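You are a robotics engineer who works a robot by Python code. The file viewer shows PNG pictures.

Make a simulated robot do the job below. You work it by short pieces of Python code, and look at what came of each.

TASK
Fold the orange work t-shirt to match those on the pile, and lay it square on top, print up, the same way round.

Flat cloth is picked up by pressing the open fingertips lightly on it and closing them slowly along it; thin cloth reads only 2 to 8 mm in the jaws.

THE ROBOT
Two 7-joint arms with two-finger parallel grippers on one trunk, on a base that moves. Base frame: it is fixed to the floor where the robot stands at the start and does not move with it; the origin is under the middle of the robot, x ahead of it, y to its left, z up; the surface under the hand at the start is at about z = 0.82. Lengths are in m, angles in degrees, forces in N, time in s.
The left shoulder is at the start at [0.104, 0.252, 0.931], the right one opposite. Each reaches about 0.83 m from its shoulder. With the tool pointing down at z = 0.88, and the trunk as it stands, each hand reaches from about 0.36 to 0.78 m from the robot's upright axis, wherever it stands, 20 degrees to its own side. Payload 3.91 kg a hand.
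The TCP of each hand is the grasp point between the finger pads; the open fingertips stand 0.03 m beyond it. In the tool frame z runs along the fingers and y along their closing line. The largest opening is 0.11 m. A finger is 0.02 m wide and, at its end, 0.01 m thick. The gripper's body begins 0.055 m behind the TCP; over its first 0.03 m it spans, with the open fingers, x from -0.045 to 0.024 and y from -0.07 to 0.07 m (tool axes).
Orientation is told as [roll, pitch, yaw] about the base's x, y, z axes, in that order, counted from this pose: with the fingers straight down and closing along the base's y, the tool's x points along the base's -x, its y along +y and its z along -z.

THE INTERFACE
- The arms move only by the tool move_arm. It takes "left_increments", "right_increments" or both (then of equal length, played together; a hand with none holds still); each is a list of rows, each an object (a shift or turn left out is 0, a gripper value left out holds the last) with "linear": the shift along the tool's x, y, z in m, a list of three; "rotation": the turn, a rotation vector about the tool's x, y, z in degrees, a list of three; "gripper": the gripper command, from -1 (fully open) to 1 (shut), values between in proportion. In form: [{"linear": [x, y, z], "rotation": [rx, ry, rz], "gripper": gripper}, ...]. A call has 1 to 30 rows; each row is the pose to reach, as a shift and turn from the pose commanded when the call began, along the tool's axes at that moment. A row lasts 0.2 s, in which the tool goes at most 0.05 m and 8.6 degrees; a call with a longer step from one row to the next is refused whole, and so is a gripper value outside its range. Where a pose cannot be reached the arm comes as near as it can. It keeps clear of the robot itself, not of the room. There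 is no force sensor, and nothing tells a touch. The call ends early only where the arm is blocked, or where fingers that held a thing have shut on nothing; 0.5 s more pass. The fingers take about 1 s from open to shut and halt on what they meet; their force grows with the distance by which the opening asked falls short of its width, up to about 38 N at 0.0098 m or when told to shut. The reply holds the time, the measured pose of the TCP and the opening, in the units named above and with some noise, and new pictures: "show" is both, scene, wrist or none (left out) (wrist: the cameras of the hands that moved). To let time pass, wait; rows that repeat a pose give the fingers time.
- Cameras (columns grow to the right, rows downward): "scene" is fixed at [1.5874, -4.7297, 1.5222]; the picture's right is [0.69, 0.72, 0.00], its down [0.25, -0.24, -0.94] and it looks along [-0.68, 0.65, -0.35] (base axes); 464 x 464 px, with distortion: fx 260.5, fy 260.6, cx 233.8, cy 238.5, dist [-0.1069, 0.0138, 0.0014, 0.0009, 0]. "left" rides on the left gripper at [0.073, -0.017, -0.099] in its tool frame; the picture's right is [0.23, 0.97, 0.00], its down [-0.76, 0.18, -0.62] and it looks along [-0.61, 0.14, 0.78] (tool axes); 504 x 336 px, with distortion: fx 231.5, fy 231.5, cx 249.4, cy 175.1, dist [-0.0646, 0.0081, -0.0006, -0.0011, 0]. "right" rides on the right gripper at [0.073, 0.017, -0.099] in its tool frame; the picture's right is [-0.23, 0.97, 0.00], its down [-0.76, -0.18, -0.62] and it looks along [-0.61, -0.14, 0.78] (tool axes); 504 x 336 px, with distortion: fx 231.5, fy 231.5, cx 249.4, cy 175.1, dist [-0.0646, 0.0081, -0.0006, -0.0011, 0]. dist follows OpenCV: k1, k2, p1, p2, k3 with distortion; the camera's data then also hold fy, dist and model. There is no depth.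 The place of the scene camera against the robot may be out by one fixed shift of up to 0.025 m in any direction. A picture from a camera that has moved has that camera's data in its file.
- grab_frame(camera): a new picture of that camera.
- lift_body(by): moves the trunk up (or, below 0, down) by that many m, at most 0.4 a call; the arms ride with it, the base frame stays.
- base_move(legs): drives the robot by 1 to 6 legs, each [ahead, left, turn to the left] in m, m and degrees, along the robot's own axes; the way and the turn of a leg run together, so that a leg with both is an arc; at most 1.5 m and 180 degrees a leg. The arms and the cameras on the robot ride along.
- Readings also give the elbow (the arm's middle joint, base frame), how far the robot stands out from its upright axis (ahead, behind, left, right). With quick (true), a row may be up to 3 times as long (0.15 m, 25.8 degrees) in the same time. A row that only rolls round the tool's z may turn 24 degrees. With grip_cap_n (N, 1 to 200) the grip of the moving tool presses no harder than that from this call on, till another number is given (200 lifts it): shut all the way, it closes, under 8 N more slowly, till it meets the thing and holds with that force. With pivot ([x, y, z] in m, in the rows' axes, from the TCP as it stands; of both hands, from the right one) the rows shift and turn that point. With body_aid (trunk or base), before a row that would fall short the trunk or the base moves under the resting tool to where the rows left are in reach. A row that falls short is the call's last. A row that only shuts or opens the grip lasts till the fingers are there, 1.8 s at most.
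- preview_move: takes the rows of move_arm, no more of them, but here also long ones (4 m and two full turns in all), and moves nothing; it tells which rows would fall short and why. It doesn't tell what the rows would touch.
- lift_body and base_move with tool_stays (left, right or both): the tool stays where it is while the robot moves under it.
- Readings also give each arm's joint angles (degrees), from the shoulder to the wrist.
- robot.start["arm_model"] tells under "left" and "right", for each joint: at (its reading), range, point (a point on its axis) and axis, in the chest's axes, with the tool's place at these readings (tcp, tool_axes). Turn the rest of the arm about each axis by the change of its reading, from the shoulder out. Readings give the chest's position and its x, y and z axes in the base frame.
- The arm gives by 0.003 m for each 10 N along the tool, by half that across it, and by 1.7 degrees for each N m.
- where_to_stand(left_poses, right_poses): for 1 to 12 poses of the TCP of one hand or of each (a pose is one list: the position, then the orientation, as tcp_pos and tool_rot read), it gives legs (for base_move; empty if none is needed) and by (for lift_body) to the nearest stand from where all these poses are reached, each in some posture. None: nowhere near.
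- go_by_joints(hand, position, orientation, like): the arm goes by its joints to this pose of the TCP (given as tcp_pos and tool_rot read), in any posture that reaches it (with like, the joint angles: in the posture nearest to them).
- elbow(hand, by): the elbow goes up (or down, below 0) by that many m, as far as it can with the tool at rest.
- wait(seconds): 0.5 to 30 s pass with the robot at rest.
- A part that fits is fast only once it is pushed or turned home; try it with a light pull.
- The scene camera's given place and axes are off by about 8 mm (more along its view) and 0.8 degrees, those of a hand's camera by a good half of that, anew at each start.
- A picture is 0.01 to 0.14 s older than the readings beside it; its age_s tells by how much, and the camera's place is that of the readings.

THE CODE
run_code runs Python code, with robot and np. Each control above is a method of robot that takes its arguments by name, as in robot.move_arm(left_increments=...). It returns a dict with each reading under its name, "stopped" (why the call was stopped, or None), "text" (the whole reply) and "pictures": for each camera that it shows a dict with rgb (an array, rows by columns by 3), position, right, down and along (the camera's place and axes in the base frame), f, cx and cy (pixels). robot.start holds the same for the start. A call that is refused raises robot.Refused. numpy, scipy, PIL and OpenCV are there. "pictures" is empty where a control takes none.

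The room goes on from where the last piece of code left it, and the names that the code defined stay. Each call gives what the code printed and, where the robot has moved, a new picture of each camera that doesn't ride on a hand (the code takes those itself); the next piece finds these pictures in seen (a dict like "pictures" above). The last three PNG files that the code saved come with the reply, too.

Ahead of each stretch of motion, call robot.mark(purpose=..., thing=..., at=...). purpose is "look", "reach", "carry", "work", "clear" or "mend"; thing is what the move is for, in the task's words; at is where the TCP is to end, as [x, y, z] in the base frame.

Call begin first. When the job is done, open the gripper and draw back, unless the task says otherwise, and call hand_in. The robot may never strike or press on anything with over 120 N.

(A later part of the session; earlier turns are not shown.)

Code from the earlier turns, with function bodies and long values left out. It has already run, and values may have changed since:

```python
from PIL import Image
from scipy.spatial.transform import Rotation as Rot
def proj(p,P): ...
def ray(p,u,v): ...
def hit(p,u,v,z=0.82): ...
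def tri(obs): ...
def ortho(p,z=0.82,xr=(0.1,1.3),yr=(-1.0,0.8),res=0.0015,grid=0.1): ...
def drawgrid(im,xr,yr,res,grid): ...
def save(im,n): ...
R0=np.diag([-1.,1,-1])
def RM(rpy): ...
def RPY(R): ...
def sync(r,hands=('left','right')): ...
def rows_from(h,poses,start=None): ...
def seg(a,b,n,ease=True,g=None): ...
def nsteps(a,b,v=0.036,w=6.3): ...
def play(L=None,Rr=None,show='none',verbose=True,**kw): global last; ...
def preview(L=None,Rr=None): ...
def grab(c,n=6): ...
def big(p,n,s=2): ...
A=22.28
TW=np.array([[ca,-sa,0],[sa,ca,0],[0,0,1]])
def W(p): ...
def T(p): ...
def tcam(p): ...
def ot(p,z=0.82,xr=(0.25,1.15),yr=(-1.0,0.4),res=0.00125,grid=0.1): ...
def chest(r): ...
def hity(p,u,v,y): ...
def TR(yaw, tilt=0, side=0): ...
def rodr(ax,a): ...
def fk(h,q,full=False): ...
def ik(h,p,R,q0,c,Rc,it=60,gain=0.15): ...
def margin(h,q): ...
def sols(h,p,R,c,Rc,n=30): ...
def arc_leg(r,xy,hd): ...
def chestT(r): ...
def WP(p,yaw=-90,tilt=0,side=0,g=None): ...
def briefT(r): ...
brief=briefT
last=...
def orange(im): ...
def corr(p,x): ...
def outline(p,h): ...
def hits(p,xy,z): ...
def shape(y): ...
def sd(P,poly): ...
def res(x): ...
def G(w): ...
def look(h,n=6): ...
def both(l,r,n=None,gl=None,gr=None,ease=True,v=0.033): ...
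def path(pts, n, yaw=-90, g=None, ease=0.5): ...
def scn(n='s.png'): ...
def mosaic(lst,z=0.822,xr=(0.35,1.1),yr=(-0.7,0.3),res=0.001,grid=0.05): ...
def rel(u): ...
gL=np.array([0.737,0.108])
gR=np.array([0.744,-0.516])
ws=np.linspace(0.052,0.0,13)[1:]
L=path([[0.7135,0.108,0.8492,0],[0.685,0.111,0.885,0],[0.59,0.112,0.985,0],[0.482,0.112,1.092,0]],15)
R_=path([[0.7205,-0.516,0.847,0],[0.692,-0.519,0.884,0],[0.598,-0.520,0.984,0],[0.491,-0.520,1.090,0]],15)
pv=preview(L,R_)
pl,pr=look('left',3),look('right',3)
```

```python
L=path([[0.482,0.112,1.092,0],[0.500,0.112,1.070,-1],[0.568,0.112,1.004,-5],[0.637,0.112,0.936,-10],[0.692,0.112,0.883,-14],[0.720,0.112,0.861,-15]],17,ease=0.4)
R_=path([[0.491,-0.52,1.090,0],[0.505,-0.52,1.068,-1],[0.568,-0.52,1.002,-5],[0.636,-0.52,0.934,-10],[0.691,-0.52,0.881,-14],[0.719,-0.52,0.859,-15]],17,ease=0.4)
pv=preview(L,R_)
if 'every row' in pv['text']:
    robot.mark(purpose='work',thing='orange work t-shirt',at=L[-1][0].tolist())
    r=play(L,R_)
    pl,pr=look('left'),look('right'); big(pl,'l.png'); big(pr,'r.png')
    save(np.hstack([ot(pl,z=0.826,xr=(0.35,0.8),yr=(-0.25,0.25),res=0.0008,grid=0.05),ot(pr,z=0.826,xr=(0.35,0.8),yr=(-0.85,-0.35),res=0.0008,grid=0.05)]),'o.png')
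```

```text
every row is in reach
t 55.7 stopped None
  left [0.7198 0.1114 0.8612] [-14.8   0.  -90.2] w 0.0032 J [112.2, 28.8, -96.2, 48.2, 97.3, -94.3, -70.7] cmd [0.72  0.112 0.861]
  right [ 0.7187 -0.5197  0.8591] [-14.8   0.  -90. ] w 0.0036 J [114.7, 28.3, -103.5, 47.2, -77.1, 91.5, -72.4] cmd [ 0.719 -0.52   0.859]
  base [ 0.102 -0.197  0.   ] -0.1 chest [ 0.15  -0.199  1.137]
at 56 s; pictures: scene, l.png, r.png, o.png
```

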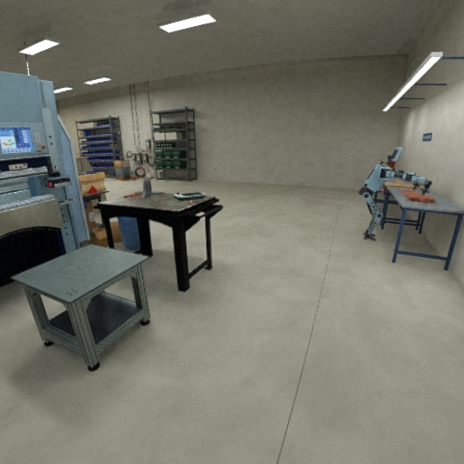

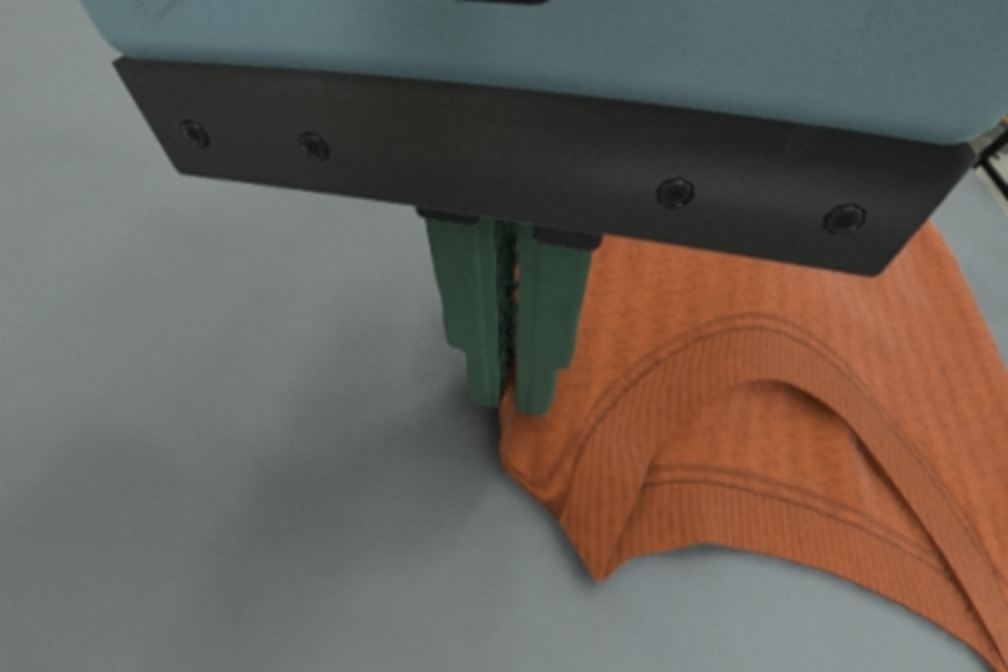

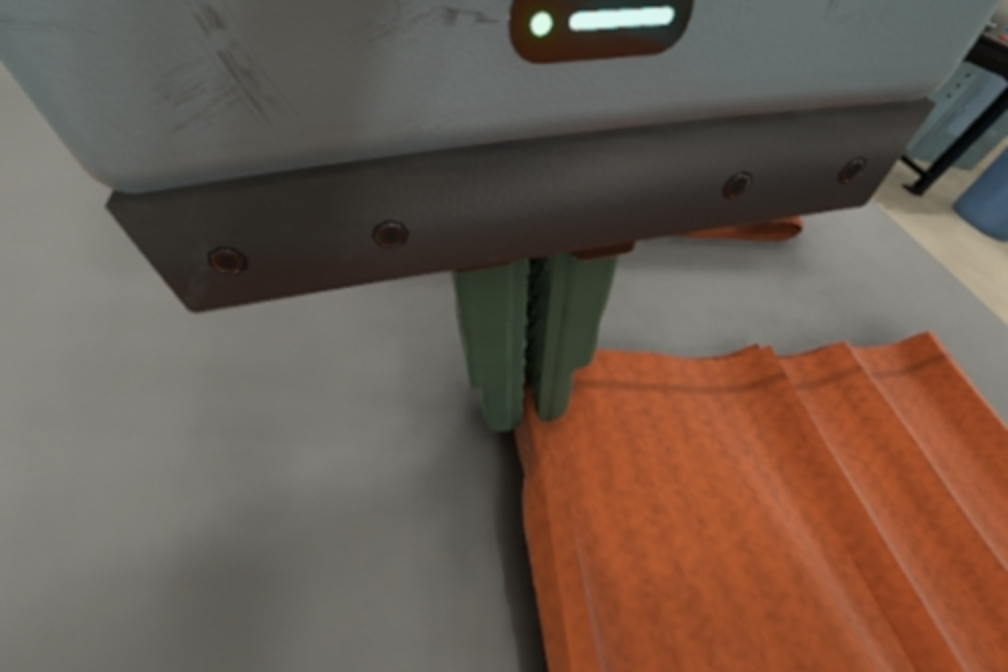

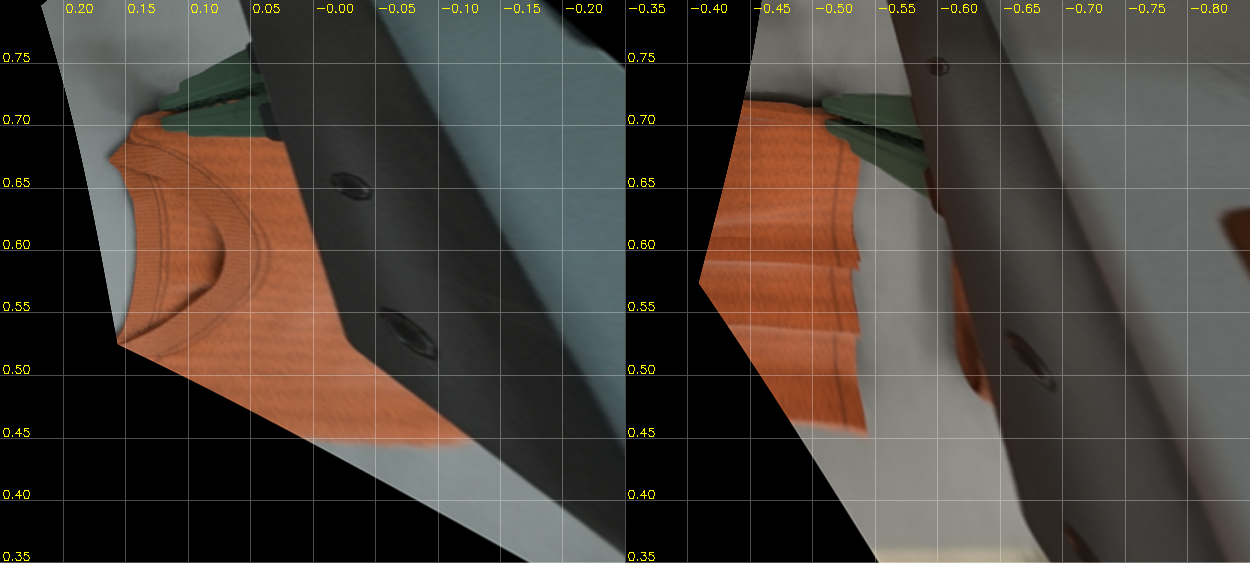

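```python
pr=look('right',16)
Image.fromarray(pr['rgb'][::-1,::-1][150:260,270:500]).resize((1380,660),Image.LANCZOS).save('r.png')
```

```text
at 56 s; pictures: r.png
```

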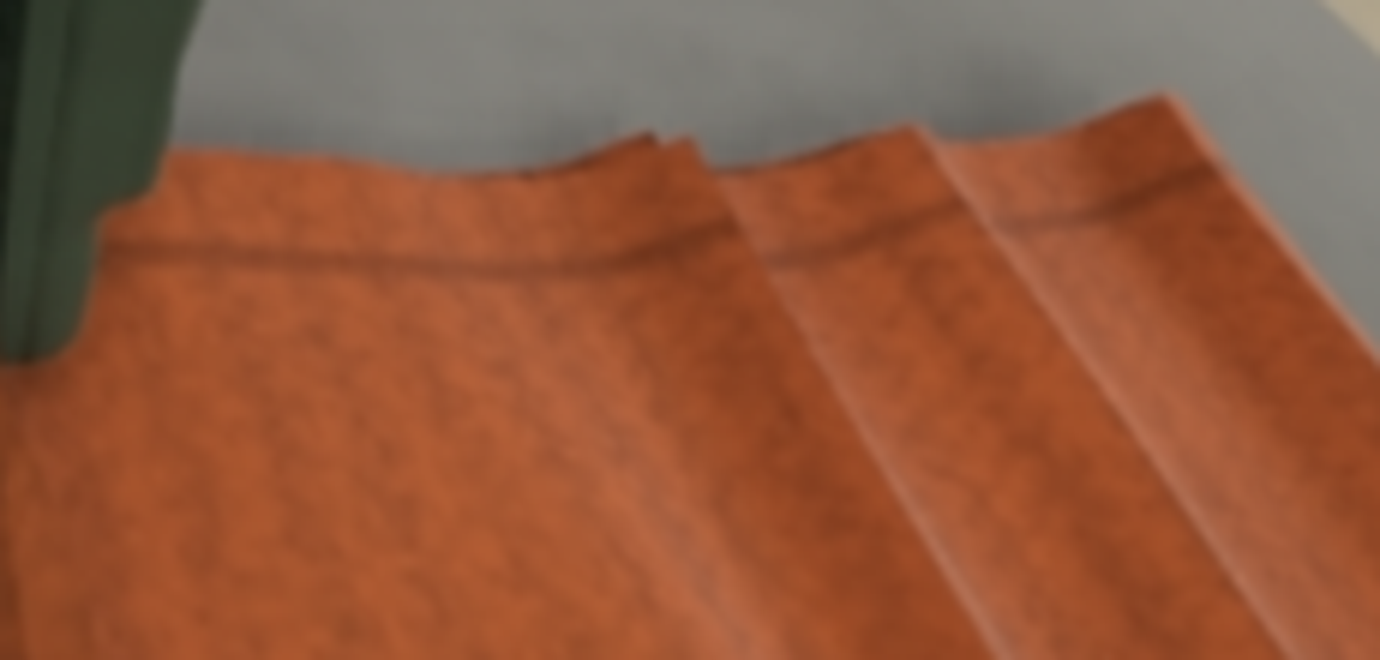

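```python
L,R_=both(WP([0.724,0.112,0.861],-90,-15),WP([0.734,-0.52,0.859],-90,-15),n=3)
pv=preview(L,R_)
if 'every row' in pv['text']:
    robot.mark(purpose='work',thing='orange work t-shirt',at=R_[-1][0].tolist())
    r=play(L,R_)
    pl,pr=look('left'),look('right'); big(pl,'l.png'); big(pr,'r.png')
    save(np.hstack([ot(pl,z=0.83,xr=(0.35,0.8),yr=(-0.25,0.25),res=0.0008,grid=0.05),ot(pr,z=0.83,xr=(0.35,0.8),yr=(-0.85,-0.35),res=0.0008,grid=0.05)]),'o.png')
```

```text
every row is in reach
t 56.8 stopped None
  left [0.7242 0.1114 0.8605] [-14.8   0.  -90.1] w 0.0032 J [112.0, 27.7, -96.1, 46.0, 97.2, -94.4, -71.7] cmd [0.724 0.112 0.861]
  right [ 0.734  -0.5196  0.8593] [-14.8   0.1 -90.1] w 0.0036 J [113.8, 23.5, -103.2, 37.2, -77.0, 92.8, -77.3] cmd [ 0.734 -0.52   0.859]
  base [ 0.102 -0.197  0.   ] -0.1 chest [ 0.15  -0.199  1.137]
at 57 s; pictures: scene, l.png, r.png, o.png
```

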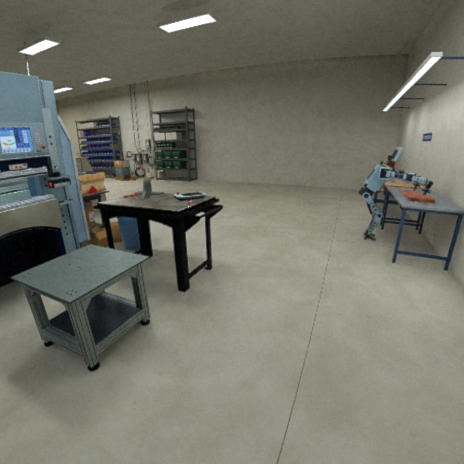

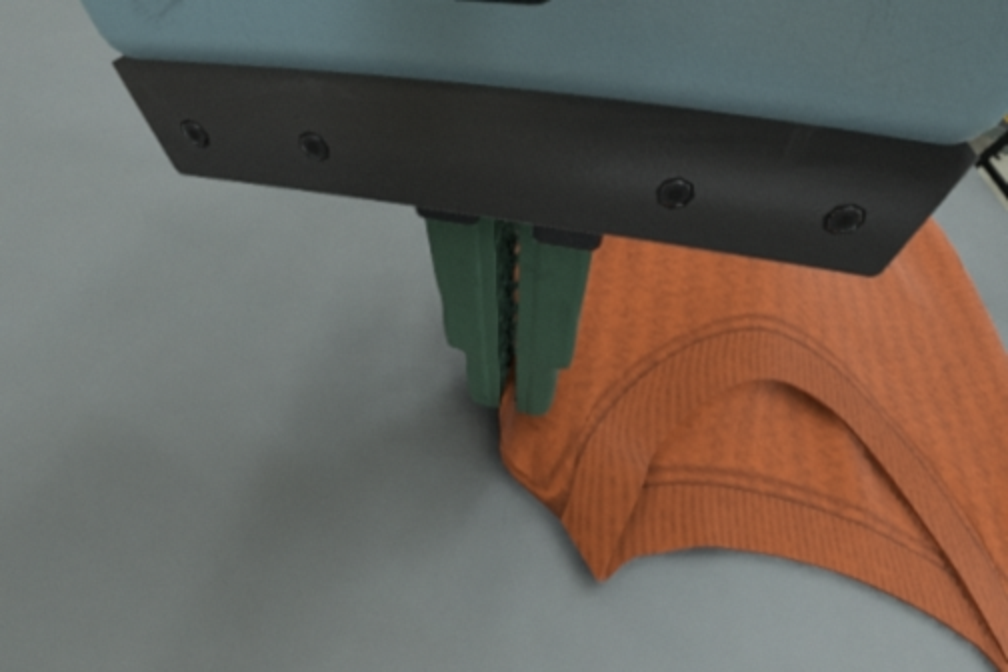

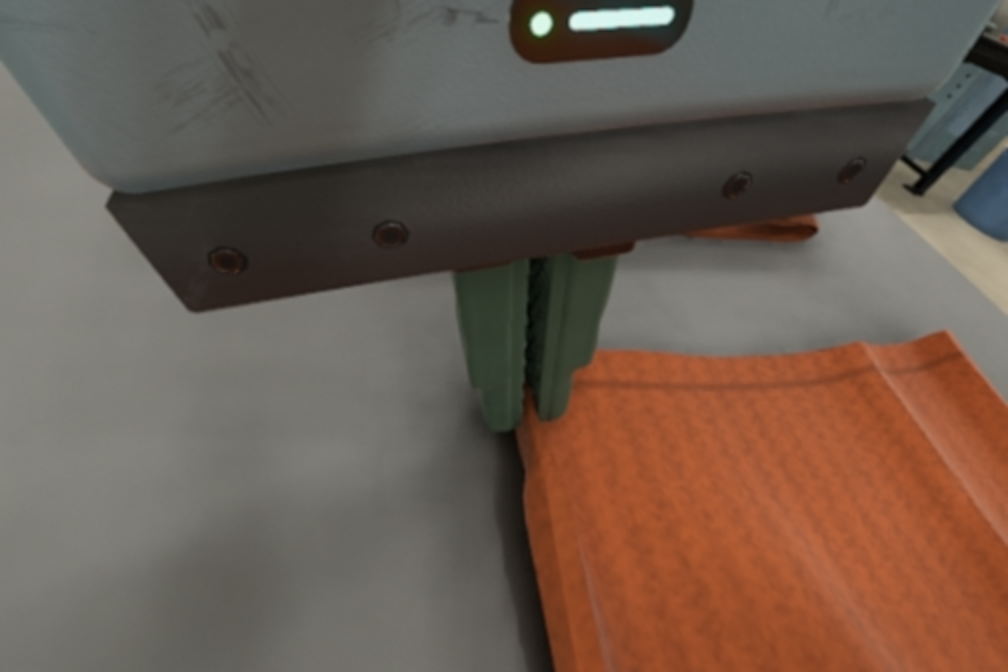

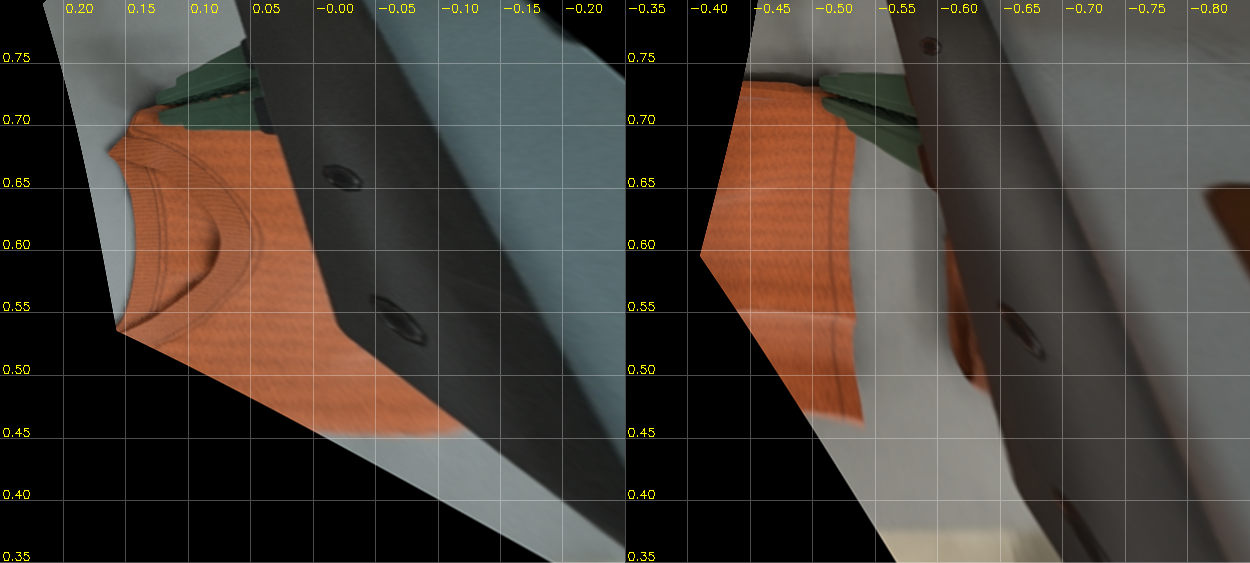

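```python
def rel2(d,u,z,e): return [WP([d+0.001+e*0.6,u,z+0.001],-90,-14,0,G(0.035)),WP([d+0.003+e,u,z+0.003],-90,-13,0,G(0.035)),WP([d+0.006+e,u,z+0.007],-90,-11,0,G(0.035)),WP([d+0.011+e,u,z+0.02],-90,-8,0,G(0.035)),WP([d+0.014+e,u,z+0.04],-90,-5,0,G(0.035))]
L=rel2(0.724,0.112,0.861,0)+path([[0.738,0.112,0.901,-5,-90],[0.71,0.09,0.98,0,-75],[0.60,-0.01,1.09,0,-38],[0.49,-0.13,1.14,0,0]],16,g=G(0.07),ease=0.3)
R_=rel2(0.734,-0.52,0.859,0.003)+path([[0.751,-0.52,0.899,-5,-90],[0.735,-0.50,0.97,0,-70],[0.705,-0.41,1.05,0,-35],[0.69,-0.30,1.08,0,0]],16,g=G(0.07),ease=0.3)
pv=preview(L,R_)
if 'every row' in pv['text']:
    robot.mark(purpose='clear',thing='orange work t-shirt',at=L[4][0].tolist())
    r=play(L,R_)
    pl,pr=look('left'),look('right'); big(pl,'l.png'); big(pr,'r.png')
    save(np.vstack([mosaic([('left',pl)],z=0.828,xr=(0.4,0.85)),mosaic([('right',pr)],z=0.828,xr=(0.4,0.85))]),'o.png')
```

```text
every row is in reach
t 61.5 stopped None
  left [ 0.4903 -0.13    1.1396] [ 0.  -0.3  0.1] w 0.0702 J [148.3, 26.2, -88.4, 109.1, 120.9, -94.8, 85.0] cmd [ 0.49 -0.13  1.14]
  right [ 0.6901 -0.2997  1.0801] [-0.2  0.1  0.3] w 0.0696 J [133.8, 16.7, -91.8, 68.1, -76.6, 98.6, -128.4] cmd [ 0.69 -0.3   1.08]
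  base [ 0.102 -0.197  0.   ] -0.1 chest [ 0.15  -0.199  1.137]
at 61 s; pictures: scene, l.png, r.png, o.png
```

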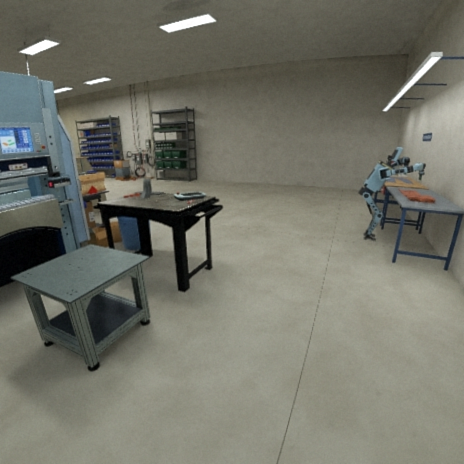

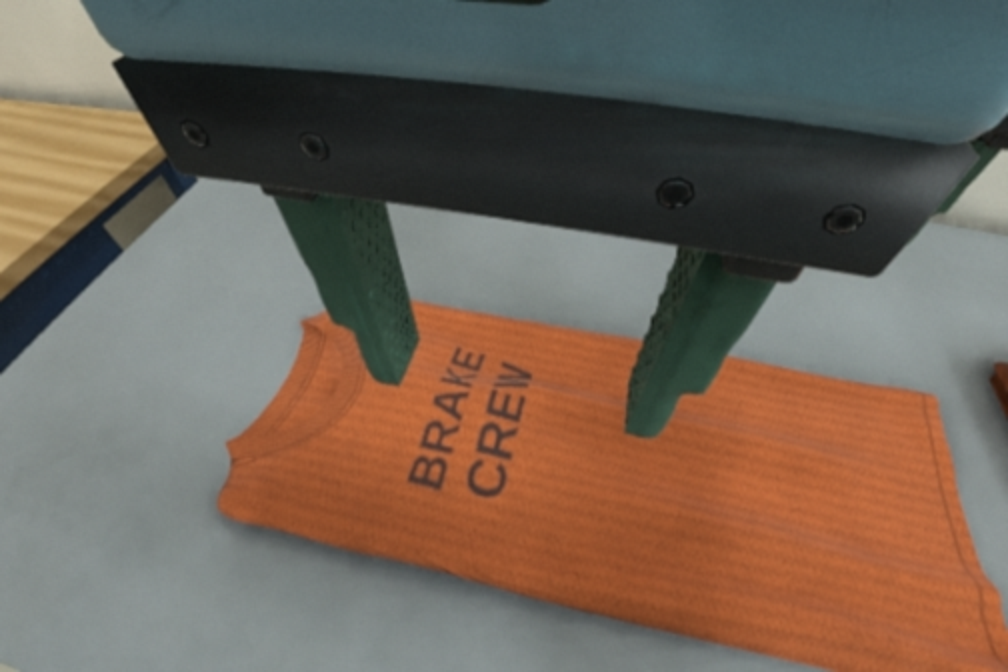

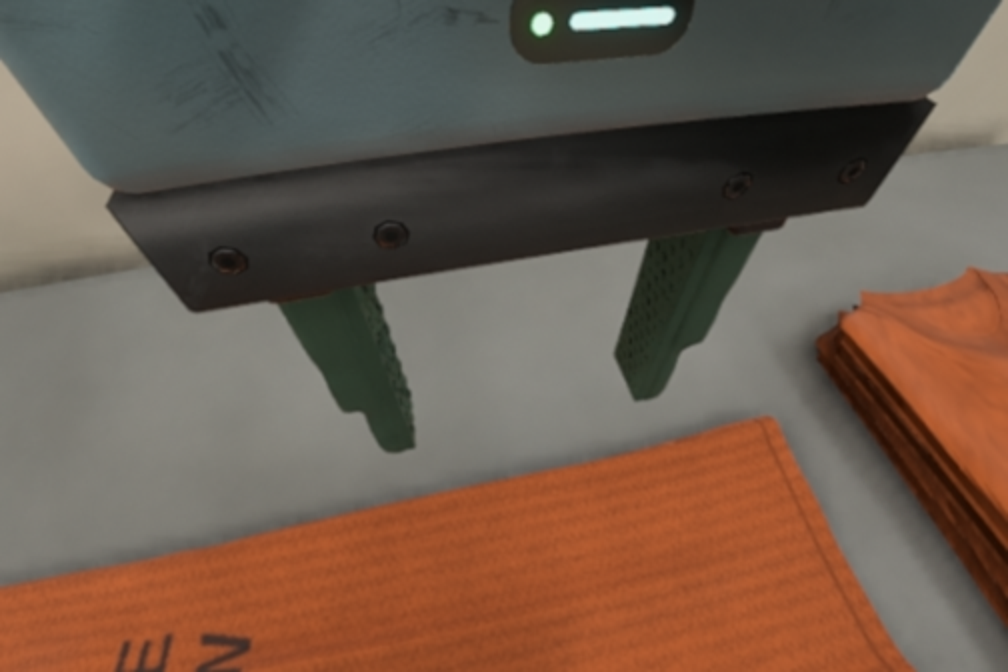

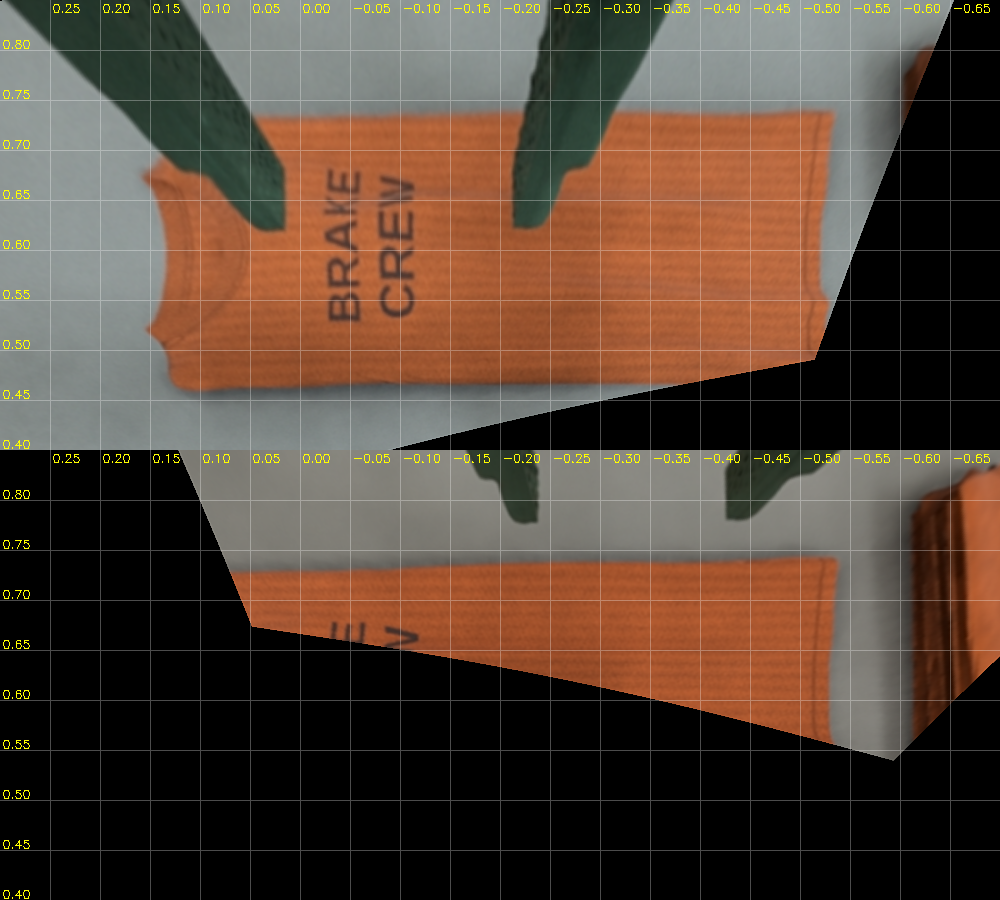

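```python
def pair(d,u,z,yaw,tilt,hs=0.100,g=None):
    Rz=Rot.from_euler('z',yaw,degrees=True).as_matrix()
    R=Rz@Rot.from_euler('x',tilt,degrees=True).as_matrix()@R0
    e=Rz@np.array([1.,0,0]); c=np.array([d,u,z])
    return (W(c-hs*e),TW@R,g),(W(c+hs*e+[0,0,-0.0015]),TW@R,g)
def pairpath(pts,n,ease=0.4,g=None,wr=0.0035):
    from scipy.interpolate import PchipInterpolator
    pts=np.array(pts,float); df=np.diff(pts,axis=0)
    s=np.r_[0,np.cumsum(np.sqrt((df[:,:3]**2).sum(1)+(wr*df[:,3])**2+(wr*0.5*df[:,4])**2)+1e-6)]; f=PchipInterpolator(s/s[-1],pts)
    L=[];R=[]
    for i in range(1,n+1):
        t=i/n; t=(1-ease)*t+ease*(0.5-0.5*np.cos(np.pi*t)); a,b=pair(*f(t),g=g); L.append(a);R.append(b)
    return L,R
print(RPY(TW.T@pair(0.6,-0.2,1,-90,20)[0][1]),RPY(TR(-90,20)))
key=[(0.601,-0.198,0.90,0,0),(0.601,-0.198,0.85,0,0),(0.60,-0.198,1.0,0,0),(0.59,-0.205,1.10,0,0),(0.585,-0.21,1.17,-8,0),(0.60,-0.205,1.22,-45,10),(0.64,-0.198,1.25,-90,25),(0.84,-0.198,1.22,-90,40),(0.66,-0.198,1.06,-90,35),(0.49,-0.198,0.905,-90,30)]
PL=[pair(*k)[0] for k in key]; PR=[pair(*k)[1] for k in key]
pv=preview(PL,PR)
cT,RcT=chestT(last)
for h,P in (('left',PL),('right',PR)):
    q=np.array(last[h+'_joint angles'])
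    for p in P:
        q,e,er=ik(h,T(p[0]),TW.T@p[1],q,cT,RcT,80); print(h,T(p[0]).round(2),q.round(0),round(e,3))
```

```text
[ 20.   0. -90.] [ 20.   0. -90.]
every row is in reach
left [ 0.5 -0.2  0.9] [118.  15. -97. 110.  88. -84.  95.] 0.0
left [ 0.5  -0.2   0.85] [110.  15. -98. 108.  80. -83.  94.] 0.0
left [ 0.5 -0.2  1. ] [129.  15. -91. 109. 101. -88.  94.] 0.0
left [ 0.49 -0.2   1.1 ] [139.  14. -84. 104. 113. -95.  92.] 0.0
left [ 0.49 -0.2   1.17] [ 145.   14.  -80.   98.  119. -101.   82.] 0.0
left [ 0.53 -0.13  1.22] [ 153.   18.  -85.   93.  117. -109.   33.] 0.0
left [ 0.64 -0.1   1.25] [ 149.   23.  -82.   85.   95. -101.  -27.] 0.0
left [ 0.84 -0.1   1.22] [135.   6. -73.  43.  64. -83. -54.] 0.0
left [ 0.66 -0.1   1.06] [128.  31. -88. 109.  67. -87. -11.] 0.0
left [ 0.49 -0.1   0.9 ] [ 119.   31. -105.  140.   52.  -91.   22.] 0.0
right [ 0.7 -0.2  0.9] [ 116.    1.  -96.   56.  -88.   84. -125.] 0.0
right [ 0.7  -0.2   0.85] [ 111.    0.  -96.   54.  -92.   81. -126.] 0.0
right [ 0.7 -0.2  1. ] [ 127.    1.  -95.   56.  -80.   91. -126.] 0.0
right [ 0.69 -0.2   1.1 ] [ 137.    1.  -94.   52.  -73.   98. -128.] 0.0
right [ 0.68 -0.22  1.17] [ 143.    0.  -95.   47.  -68.  104. -124.] 0.0
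right [ 0.67 -0.28  1.22] [147.  15. -89.  63. -69. 100. -83.] 0.0
right [ 0.64 -0.3   1.25] [151.  23. -85.  85. -83.  99. -27.] 0.0
right [ 0.84 -0.3   1.22] [ 140.    5.  -86.   42. -103.   78.  -53.] 0.0
right [ 0.66 -0.3   1.06] [ 132.   30.  -92.  109. -111.   84.  -10.] 0.0
right [ 0.49 -0.3   0.9 ] [ 123.   29. -108.  139. -127.   88.   24.] 0.0
at 61 s; pictures: scene
```

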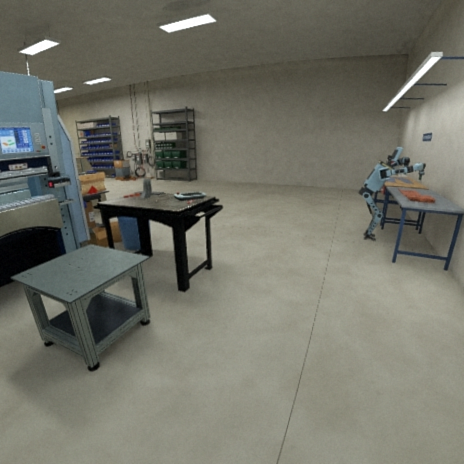

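```python
gL=np.array([0.501,-0.199]); gR=np.array([0.701,-0.197])
L=path([[0.49,-0.13,1.14,0],[0.497,-0.18,1.0,0],[*gL,0.90,0],[*gL,0.862,0]],11,yaw=0,g=G(0.07))+[WP([*gL,0.851],0)]
R_=path([[0.69,-0.30,1.08,0],[0.698,-0.225,0.98,0],[*gR,0.895,0],[*gR,0.860,0]],11,yaw=0,g=G(0.07))+[WP([*gR,0.849],0)]
pv=preview(L,R_)
if 'every row' in pv['text']:
    robot.mark(purpose='reach',thing='orange work t-shirt',at=L[-1][0].tolist())
    r=play(L,R_)
    pl,pr=look('left'),look('right'); big(pl,'l.png'); big(pr,'r.png')
```

```text
every row is in reach
t 64.3 stopped None
  left [ 0.5007 -0.1996  0.8537] [ 0.2 -0.1 -0.2] w 0.0702 J [123.8, 11.2, -111.1, 107.8, 89.8, -69.4, 95.5] cmd [ 0.501 -0.199  0.851]
  right [ 0.701  -0.1971  0.8521] [-0.2 -0.2  0.3] w 0.0696 J [113.8, -0.4, -101.3, 53.5, -86.6, 78.8, -126.7] cmd [ 0.701 -0.197  0.849]
  base [ 0.102 -0.197  0.   ] -0.1 chest [ 0.149 -0.199  1.137]
at 64 s; pictures: scene, l.png, r.png
```

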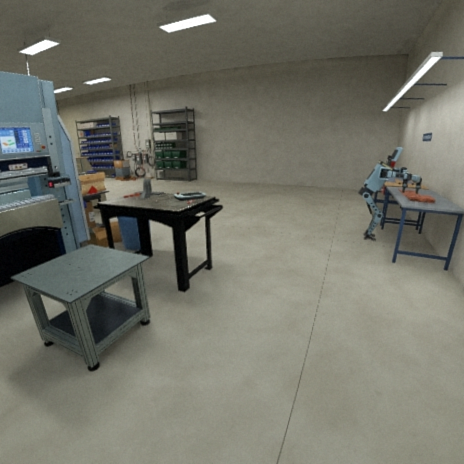

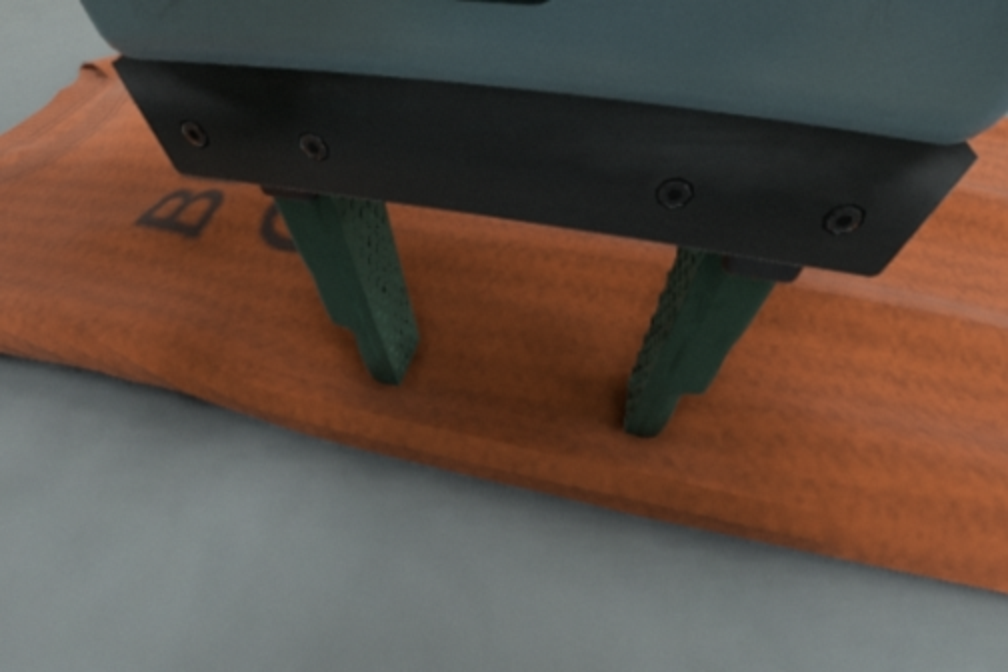

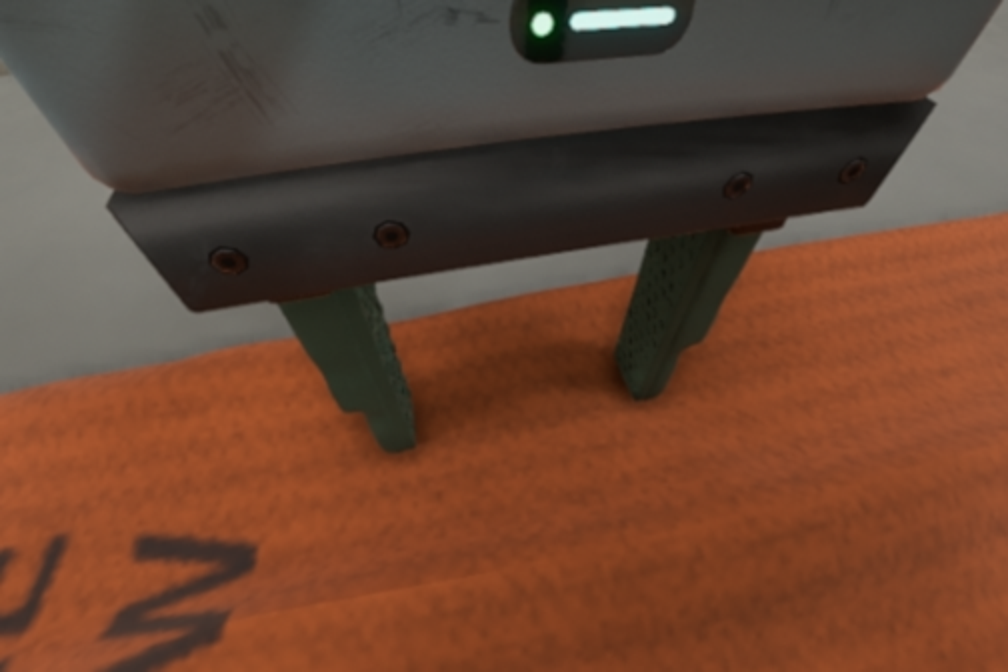

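```python
robot.mark(purpose='work',thing='orange work t-shirt',at=W([*gL,0.851]).tolist())
ws=[0.061,0.052,0.043,0.034,0.025,0.016,0.0]
r=play([WP([*gL,0.851],0,g=G(w)) for w in ws],[WP([*gR,0.849],0,g=G(w)) for w in ws])
pl,pr=look('left'),look('right'); big(pl,'l.png'); big(pr,'r.png')
```

```text
t 67.5 stopped None
  left [ 0.5006 -0.2001  0.8537] [-0.1 -0.2 -0.2] w 0.0076 J [123.7, 11.4, -110.9, 107.9, 89.5, -69.3, 95.6] cmd [ 0.501 -0.199  0.851]
  right [ 0.7008 -0.196   0.8522] [-0.1 -0.4 -0.2] w 0.007 J [113.9, -0.3, -101.3, 53.8, -86.7, 78.7, -125.9] cmd [ 0.701 -0.197  0.849]
  base [ 0.102 -0.197  0.   ] -0.1 chest [ 0.149 -0.199  1.137]
at 68 s; pictures: scene, l.png, r.png
```

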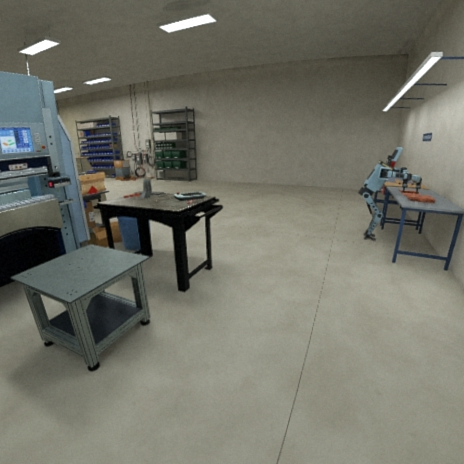

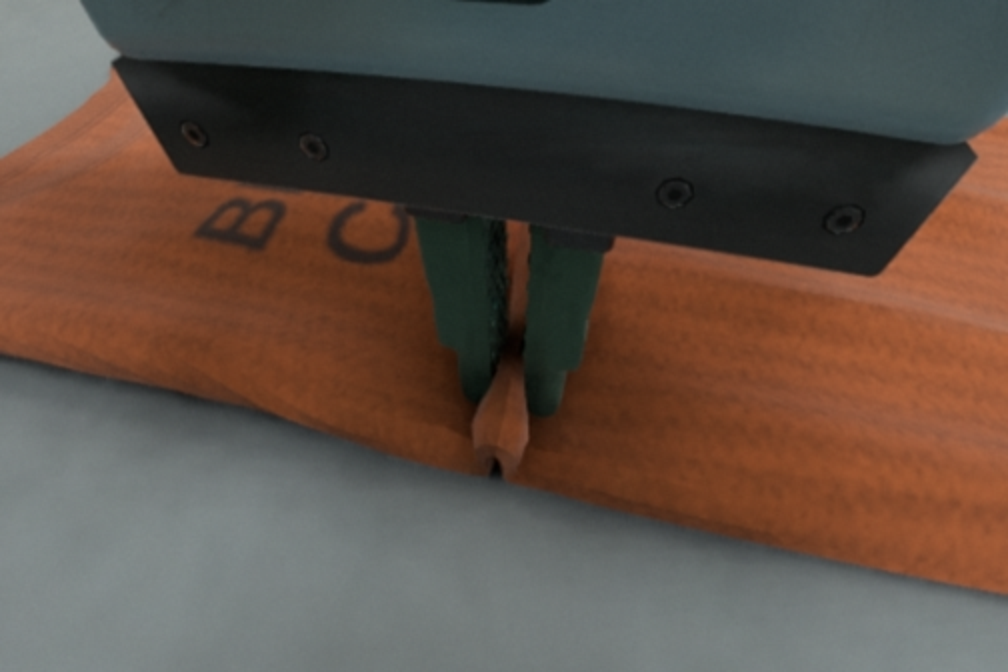

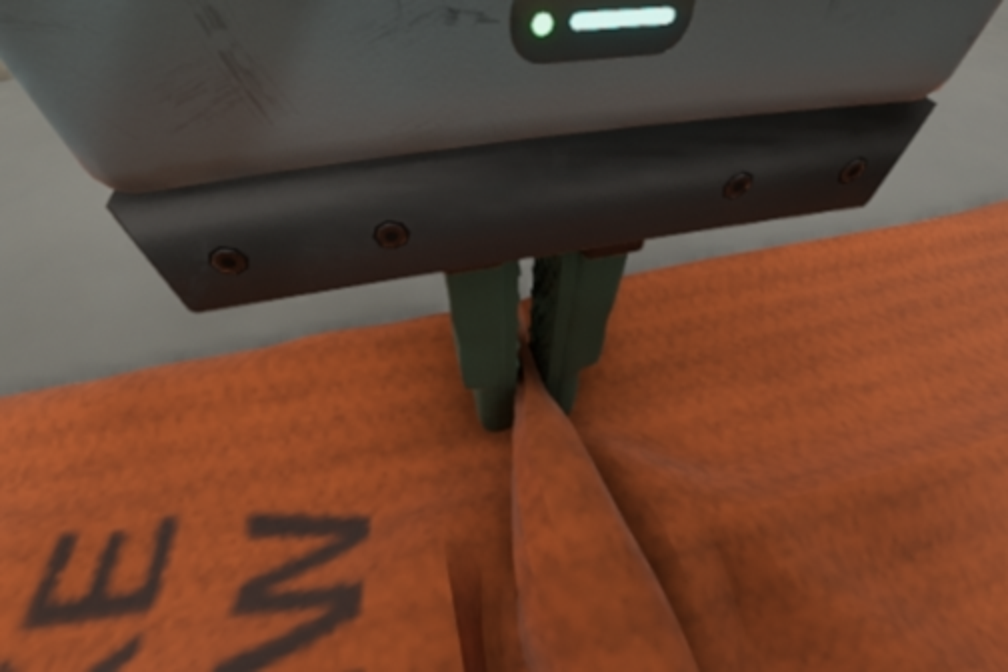

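```python
L1,R1=pairpath([(0.601,-0.198,0.851,0,0,0.100),(0.601,-0.198,0.90,0,0,0.1015),(0.598,-0.199,1.02,0,0,0.1015),(0.592,-0.203,1.11,0,0,0.1015),(0.588,-0.207,1.18,-6,0,0.1015),(0.605,-0.204,1.228,-45,11,0.1015),(0.66,-0.198,1.25,-90,26,0.1015)],30,ease=0.45,wr=0.0045)
print(max(np.degrees(Rot.from_matrix(a[1].T@b[1]).magnitude()) for a,b in zip(L1,L1[1:])),max(np.linalg.norm(a[0]-b[0]) for a,b in zip(L1,L1[1:])))
pv=preview(L1,R1)
```

```text
7.67594458947826 0.03210387755038203
every row is in reach
at 68 s; pictures: scene
```

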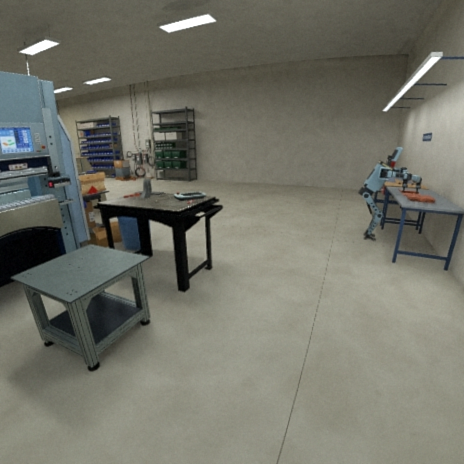

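```python
robot.mark(purpose='carry',thing='orange work t-shirt',at=L1[-1][0].tolist())
r=play(L1,R1); sc=scn()
pl,pr=look('left'),look('right'); big(pl,'l.png'); big(pr,'r.png')
```

```text
t 74.0 stopped None
  left [ 0.6606 -0.0967  1.2502] [ 26.1   0.  -89.9] w 0.007 J [147.6, 22.2, -81.5, 81.6, 92.1, -100.5, -29.9] cmd [ 0.66   -0.0965  1.25  ]
  right [ 0.6607 -0.299   1.2486] [ 25.8  -0.1 -89.9] w 0.0068 J [154.9, 21.5, -92.9, 80.7, -79.6, 92.9, -31.1] cmd [ 0.66   -0.2995  1.2485]
  base [ 0.102 -0.197  0.   ] -0.1 chest [ 0.15  -0.199  1.137]
at 75 s; pictures: scene, s.png, l.png, r.png
```

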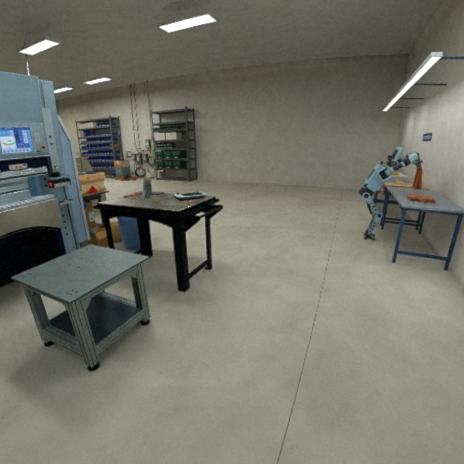

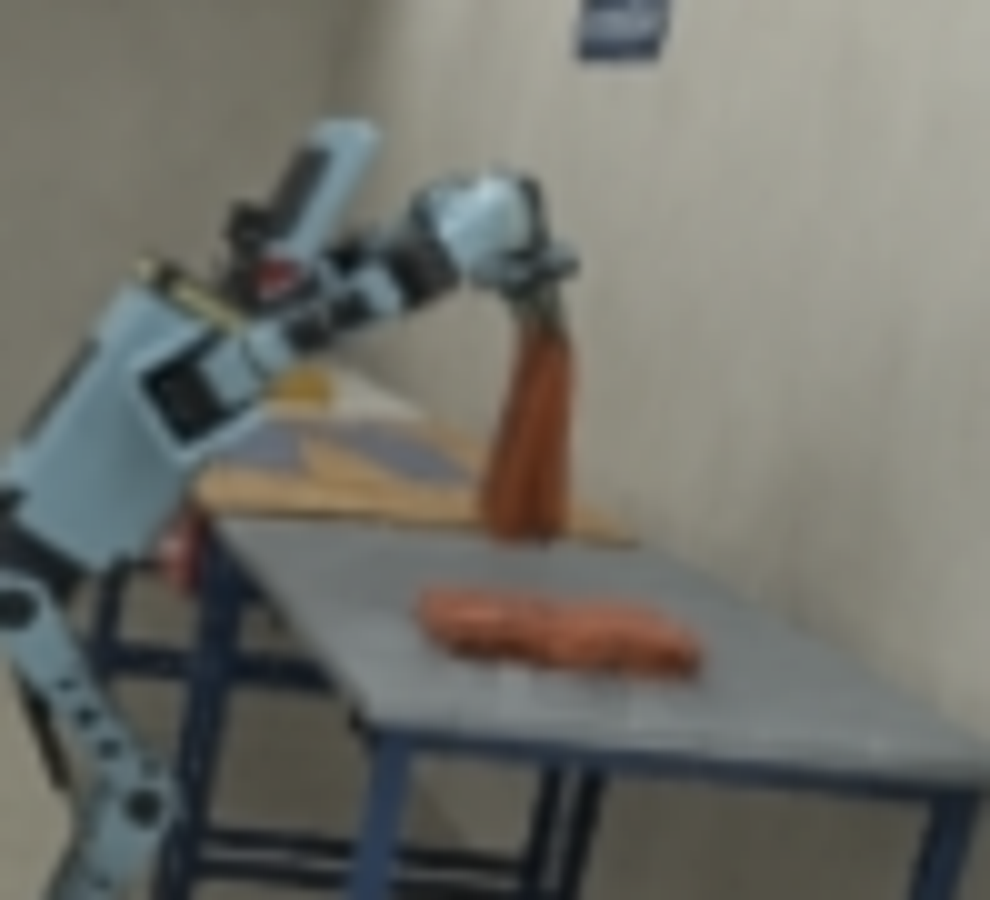

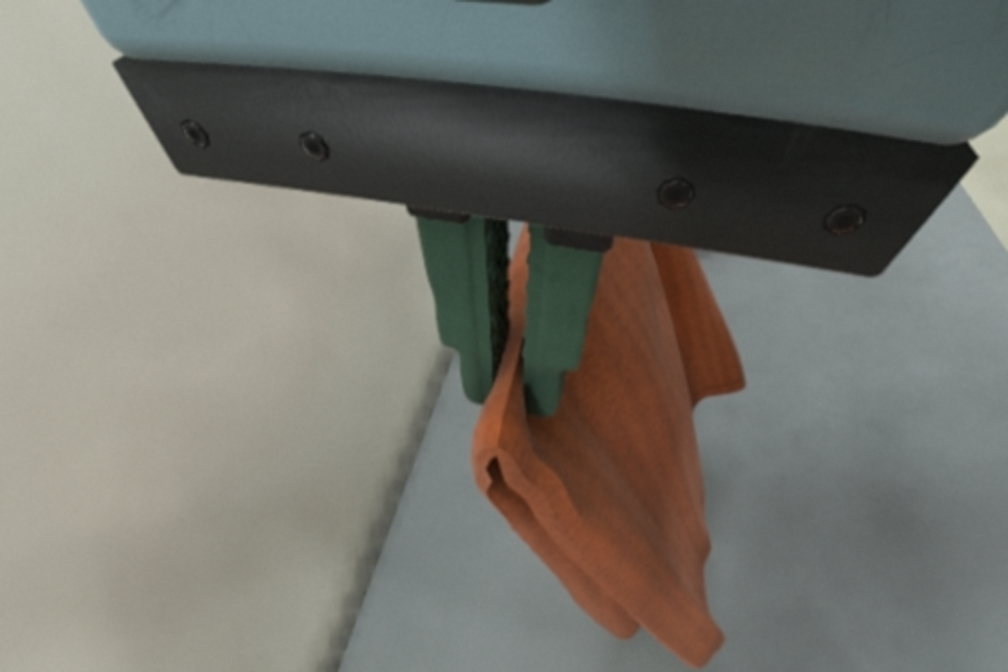

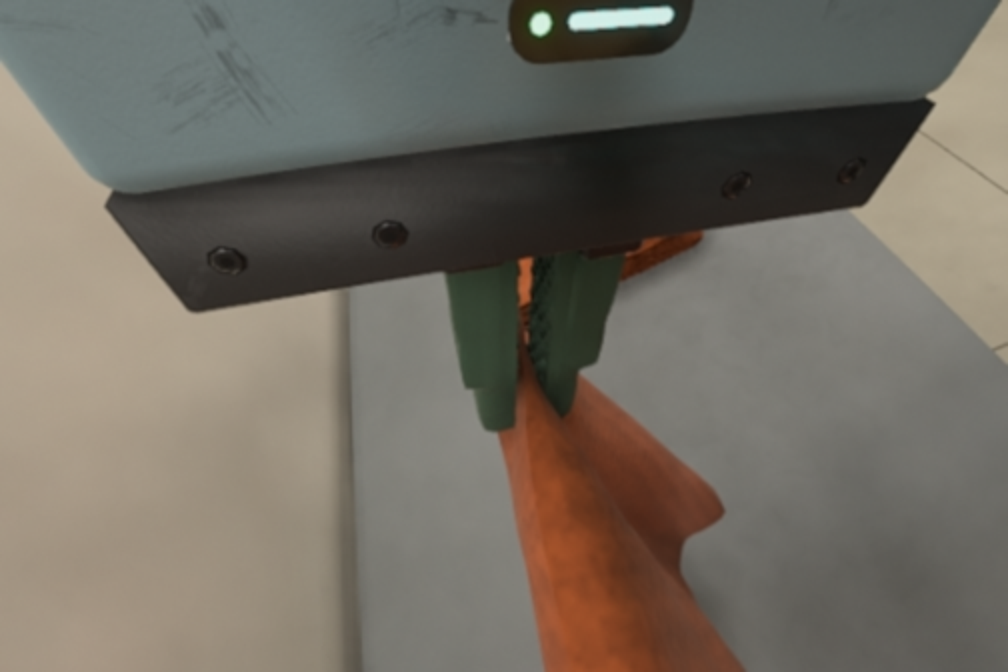

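```python
leg=arc_leg(last,W([0.105,-0.763,0]),A); leg[2]=0.0; print(leg)
robot.mark(purpose='carry',thing='orange work t-shirt',at=W([0.66,-0.663,1.25]).tolist())
r=robot.base_move(legs=[leg]); last=r; sync(r); brief(r); sc=scn()
pl,pr=look('left'),look('right'); big(pl,'l.png')
save(np.hstack([ot(p,z=0.862,xr=(0.4,0.95),yr=(-1.05,-0.55),res=0.0008,grid=0.05) for p in (pl,pr)]),'o.png')
```

```text
[0.0030646534384329107, -0.5662092721320986, 0.0]
t 80.6 stopped None
  left [ 0.6624 -0.6663  1.2493] [ 26.1   0.  -89.8] w 0.007 J [147.6, 22.3, -81.5, 81.7, 92.1, -100.5, -29.8] cmd [ 0.6624 -0.6663  1.2493]
  right [ 0.6625 -0.8698  1.2477] [ 25.7   0.  -89.8] w 0.0068 J [154.8, 21.6, -92.9, 80.9, -79.6, 92.9, -31.2] cmd [ 0.6625 -0.8698  1.2477]
  base [ 0.105 -0.767  0.   ] -0.3 chest [ 0.152 -0.77   1.137]
at 81 s; pictures: scene, s.png, l.png, o.png
```

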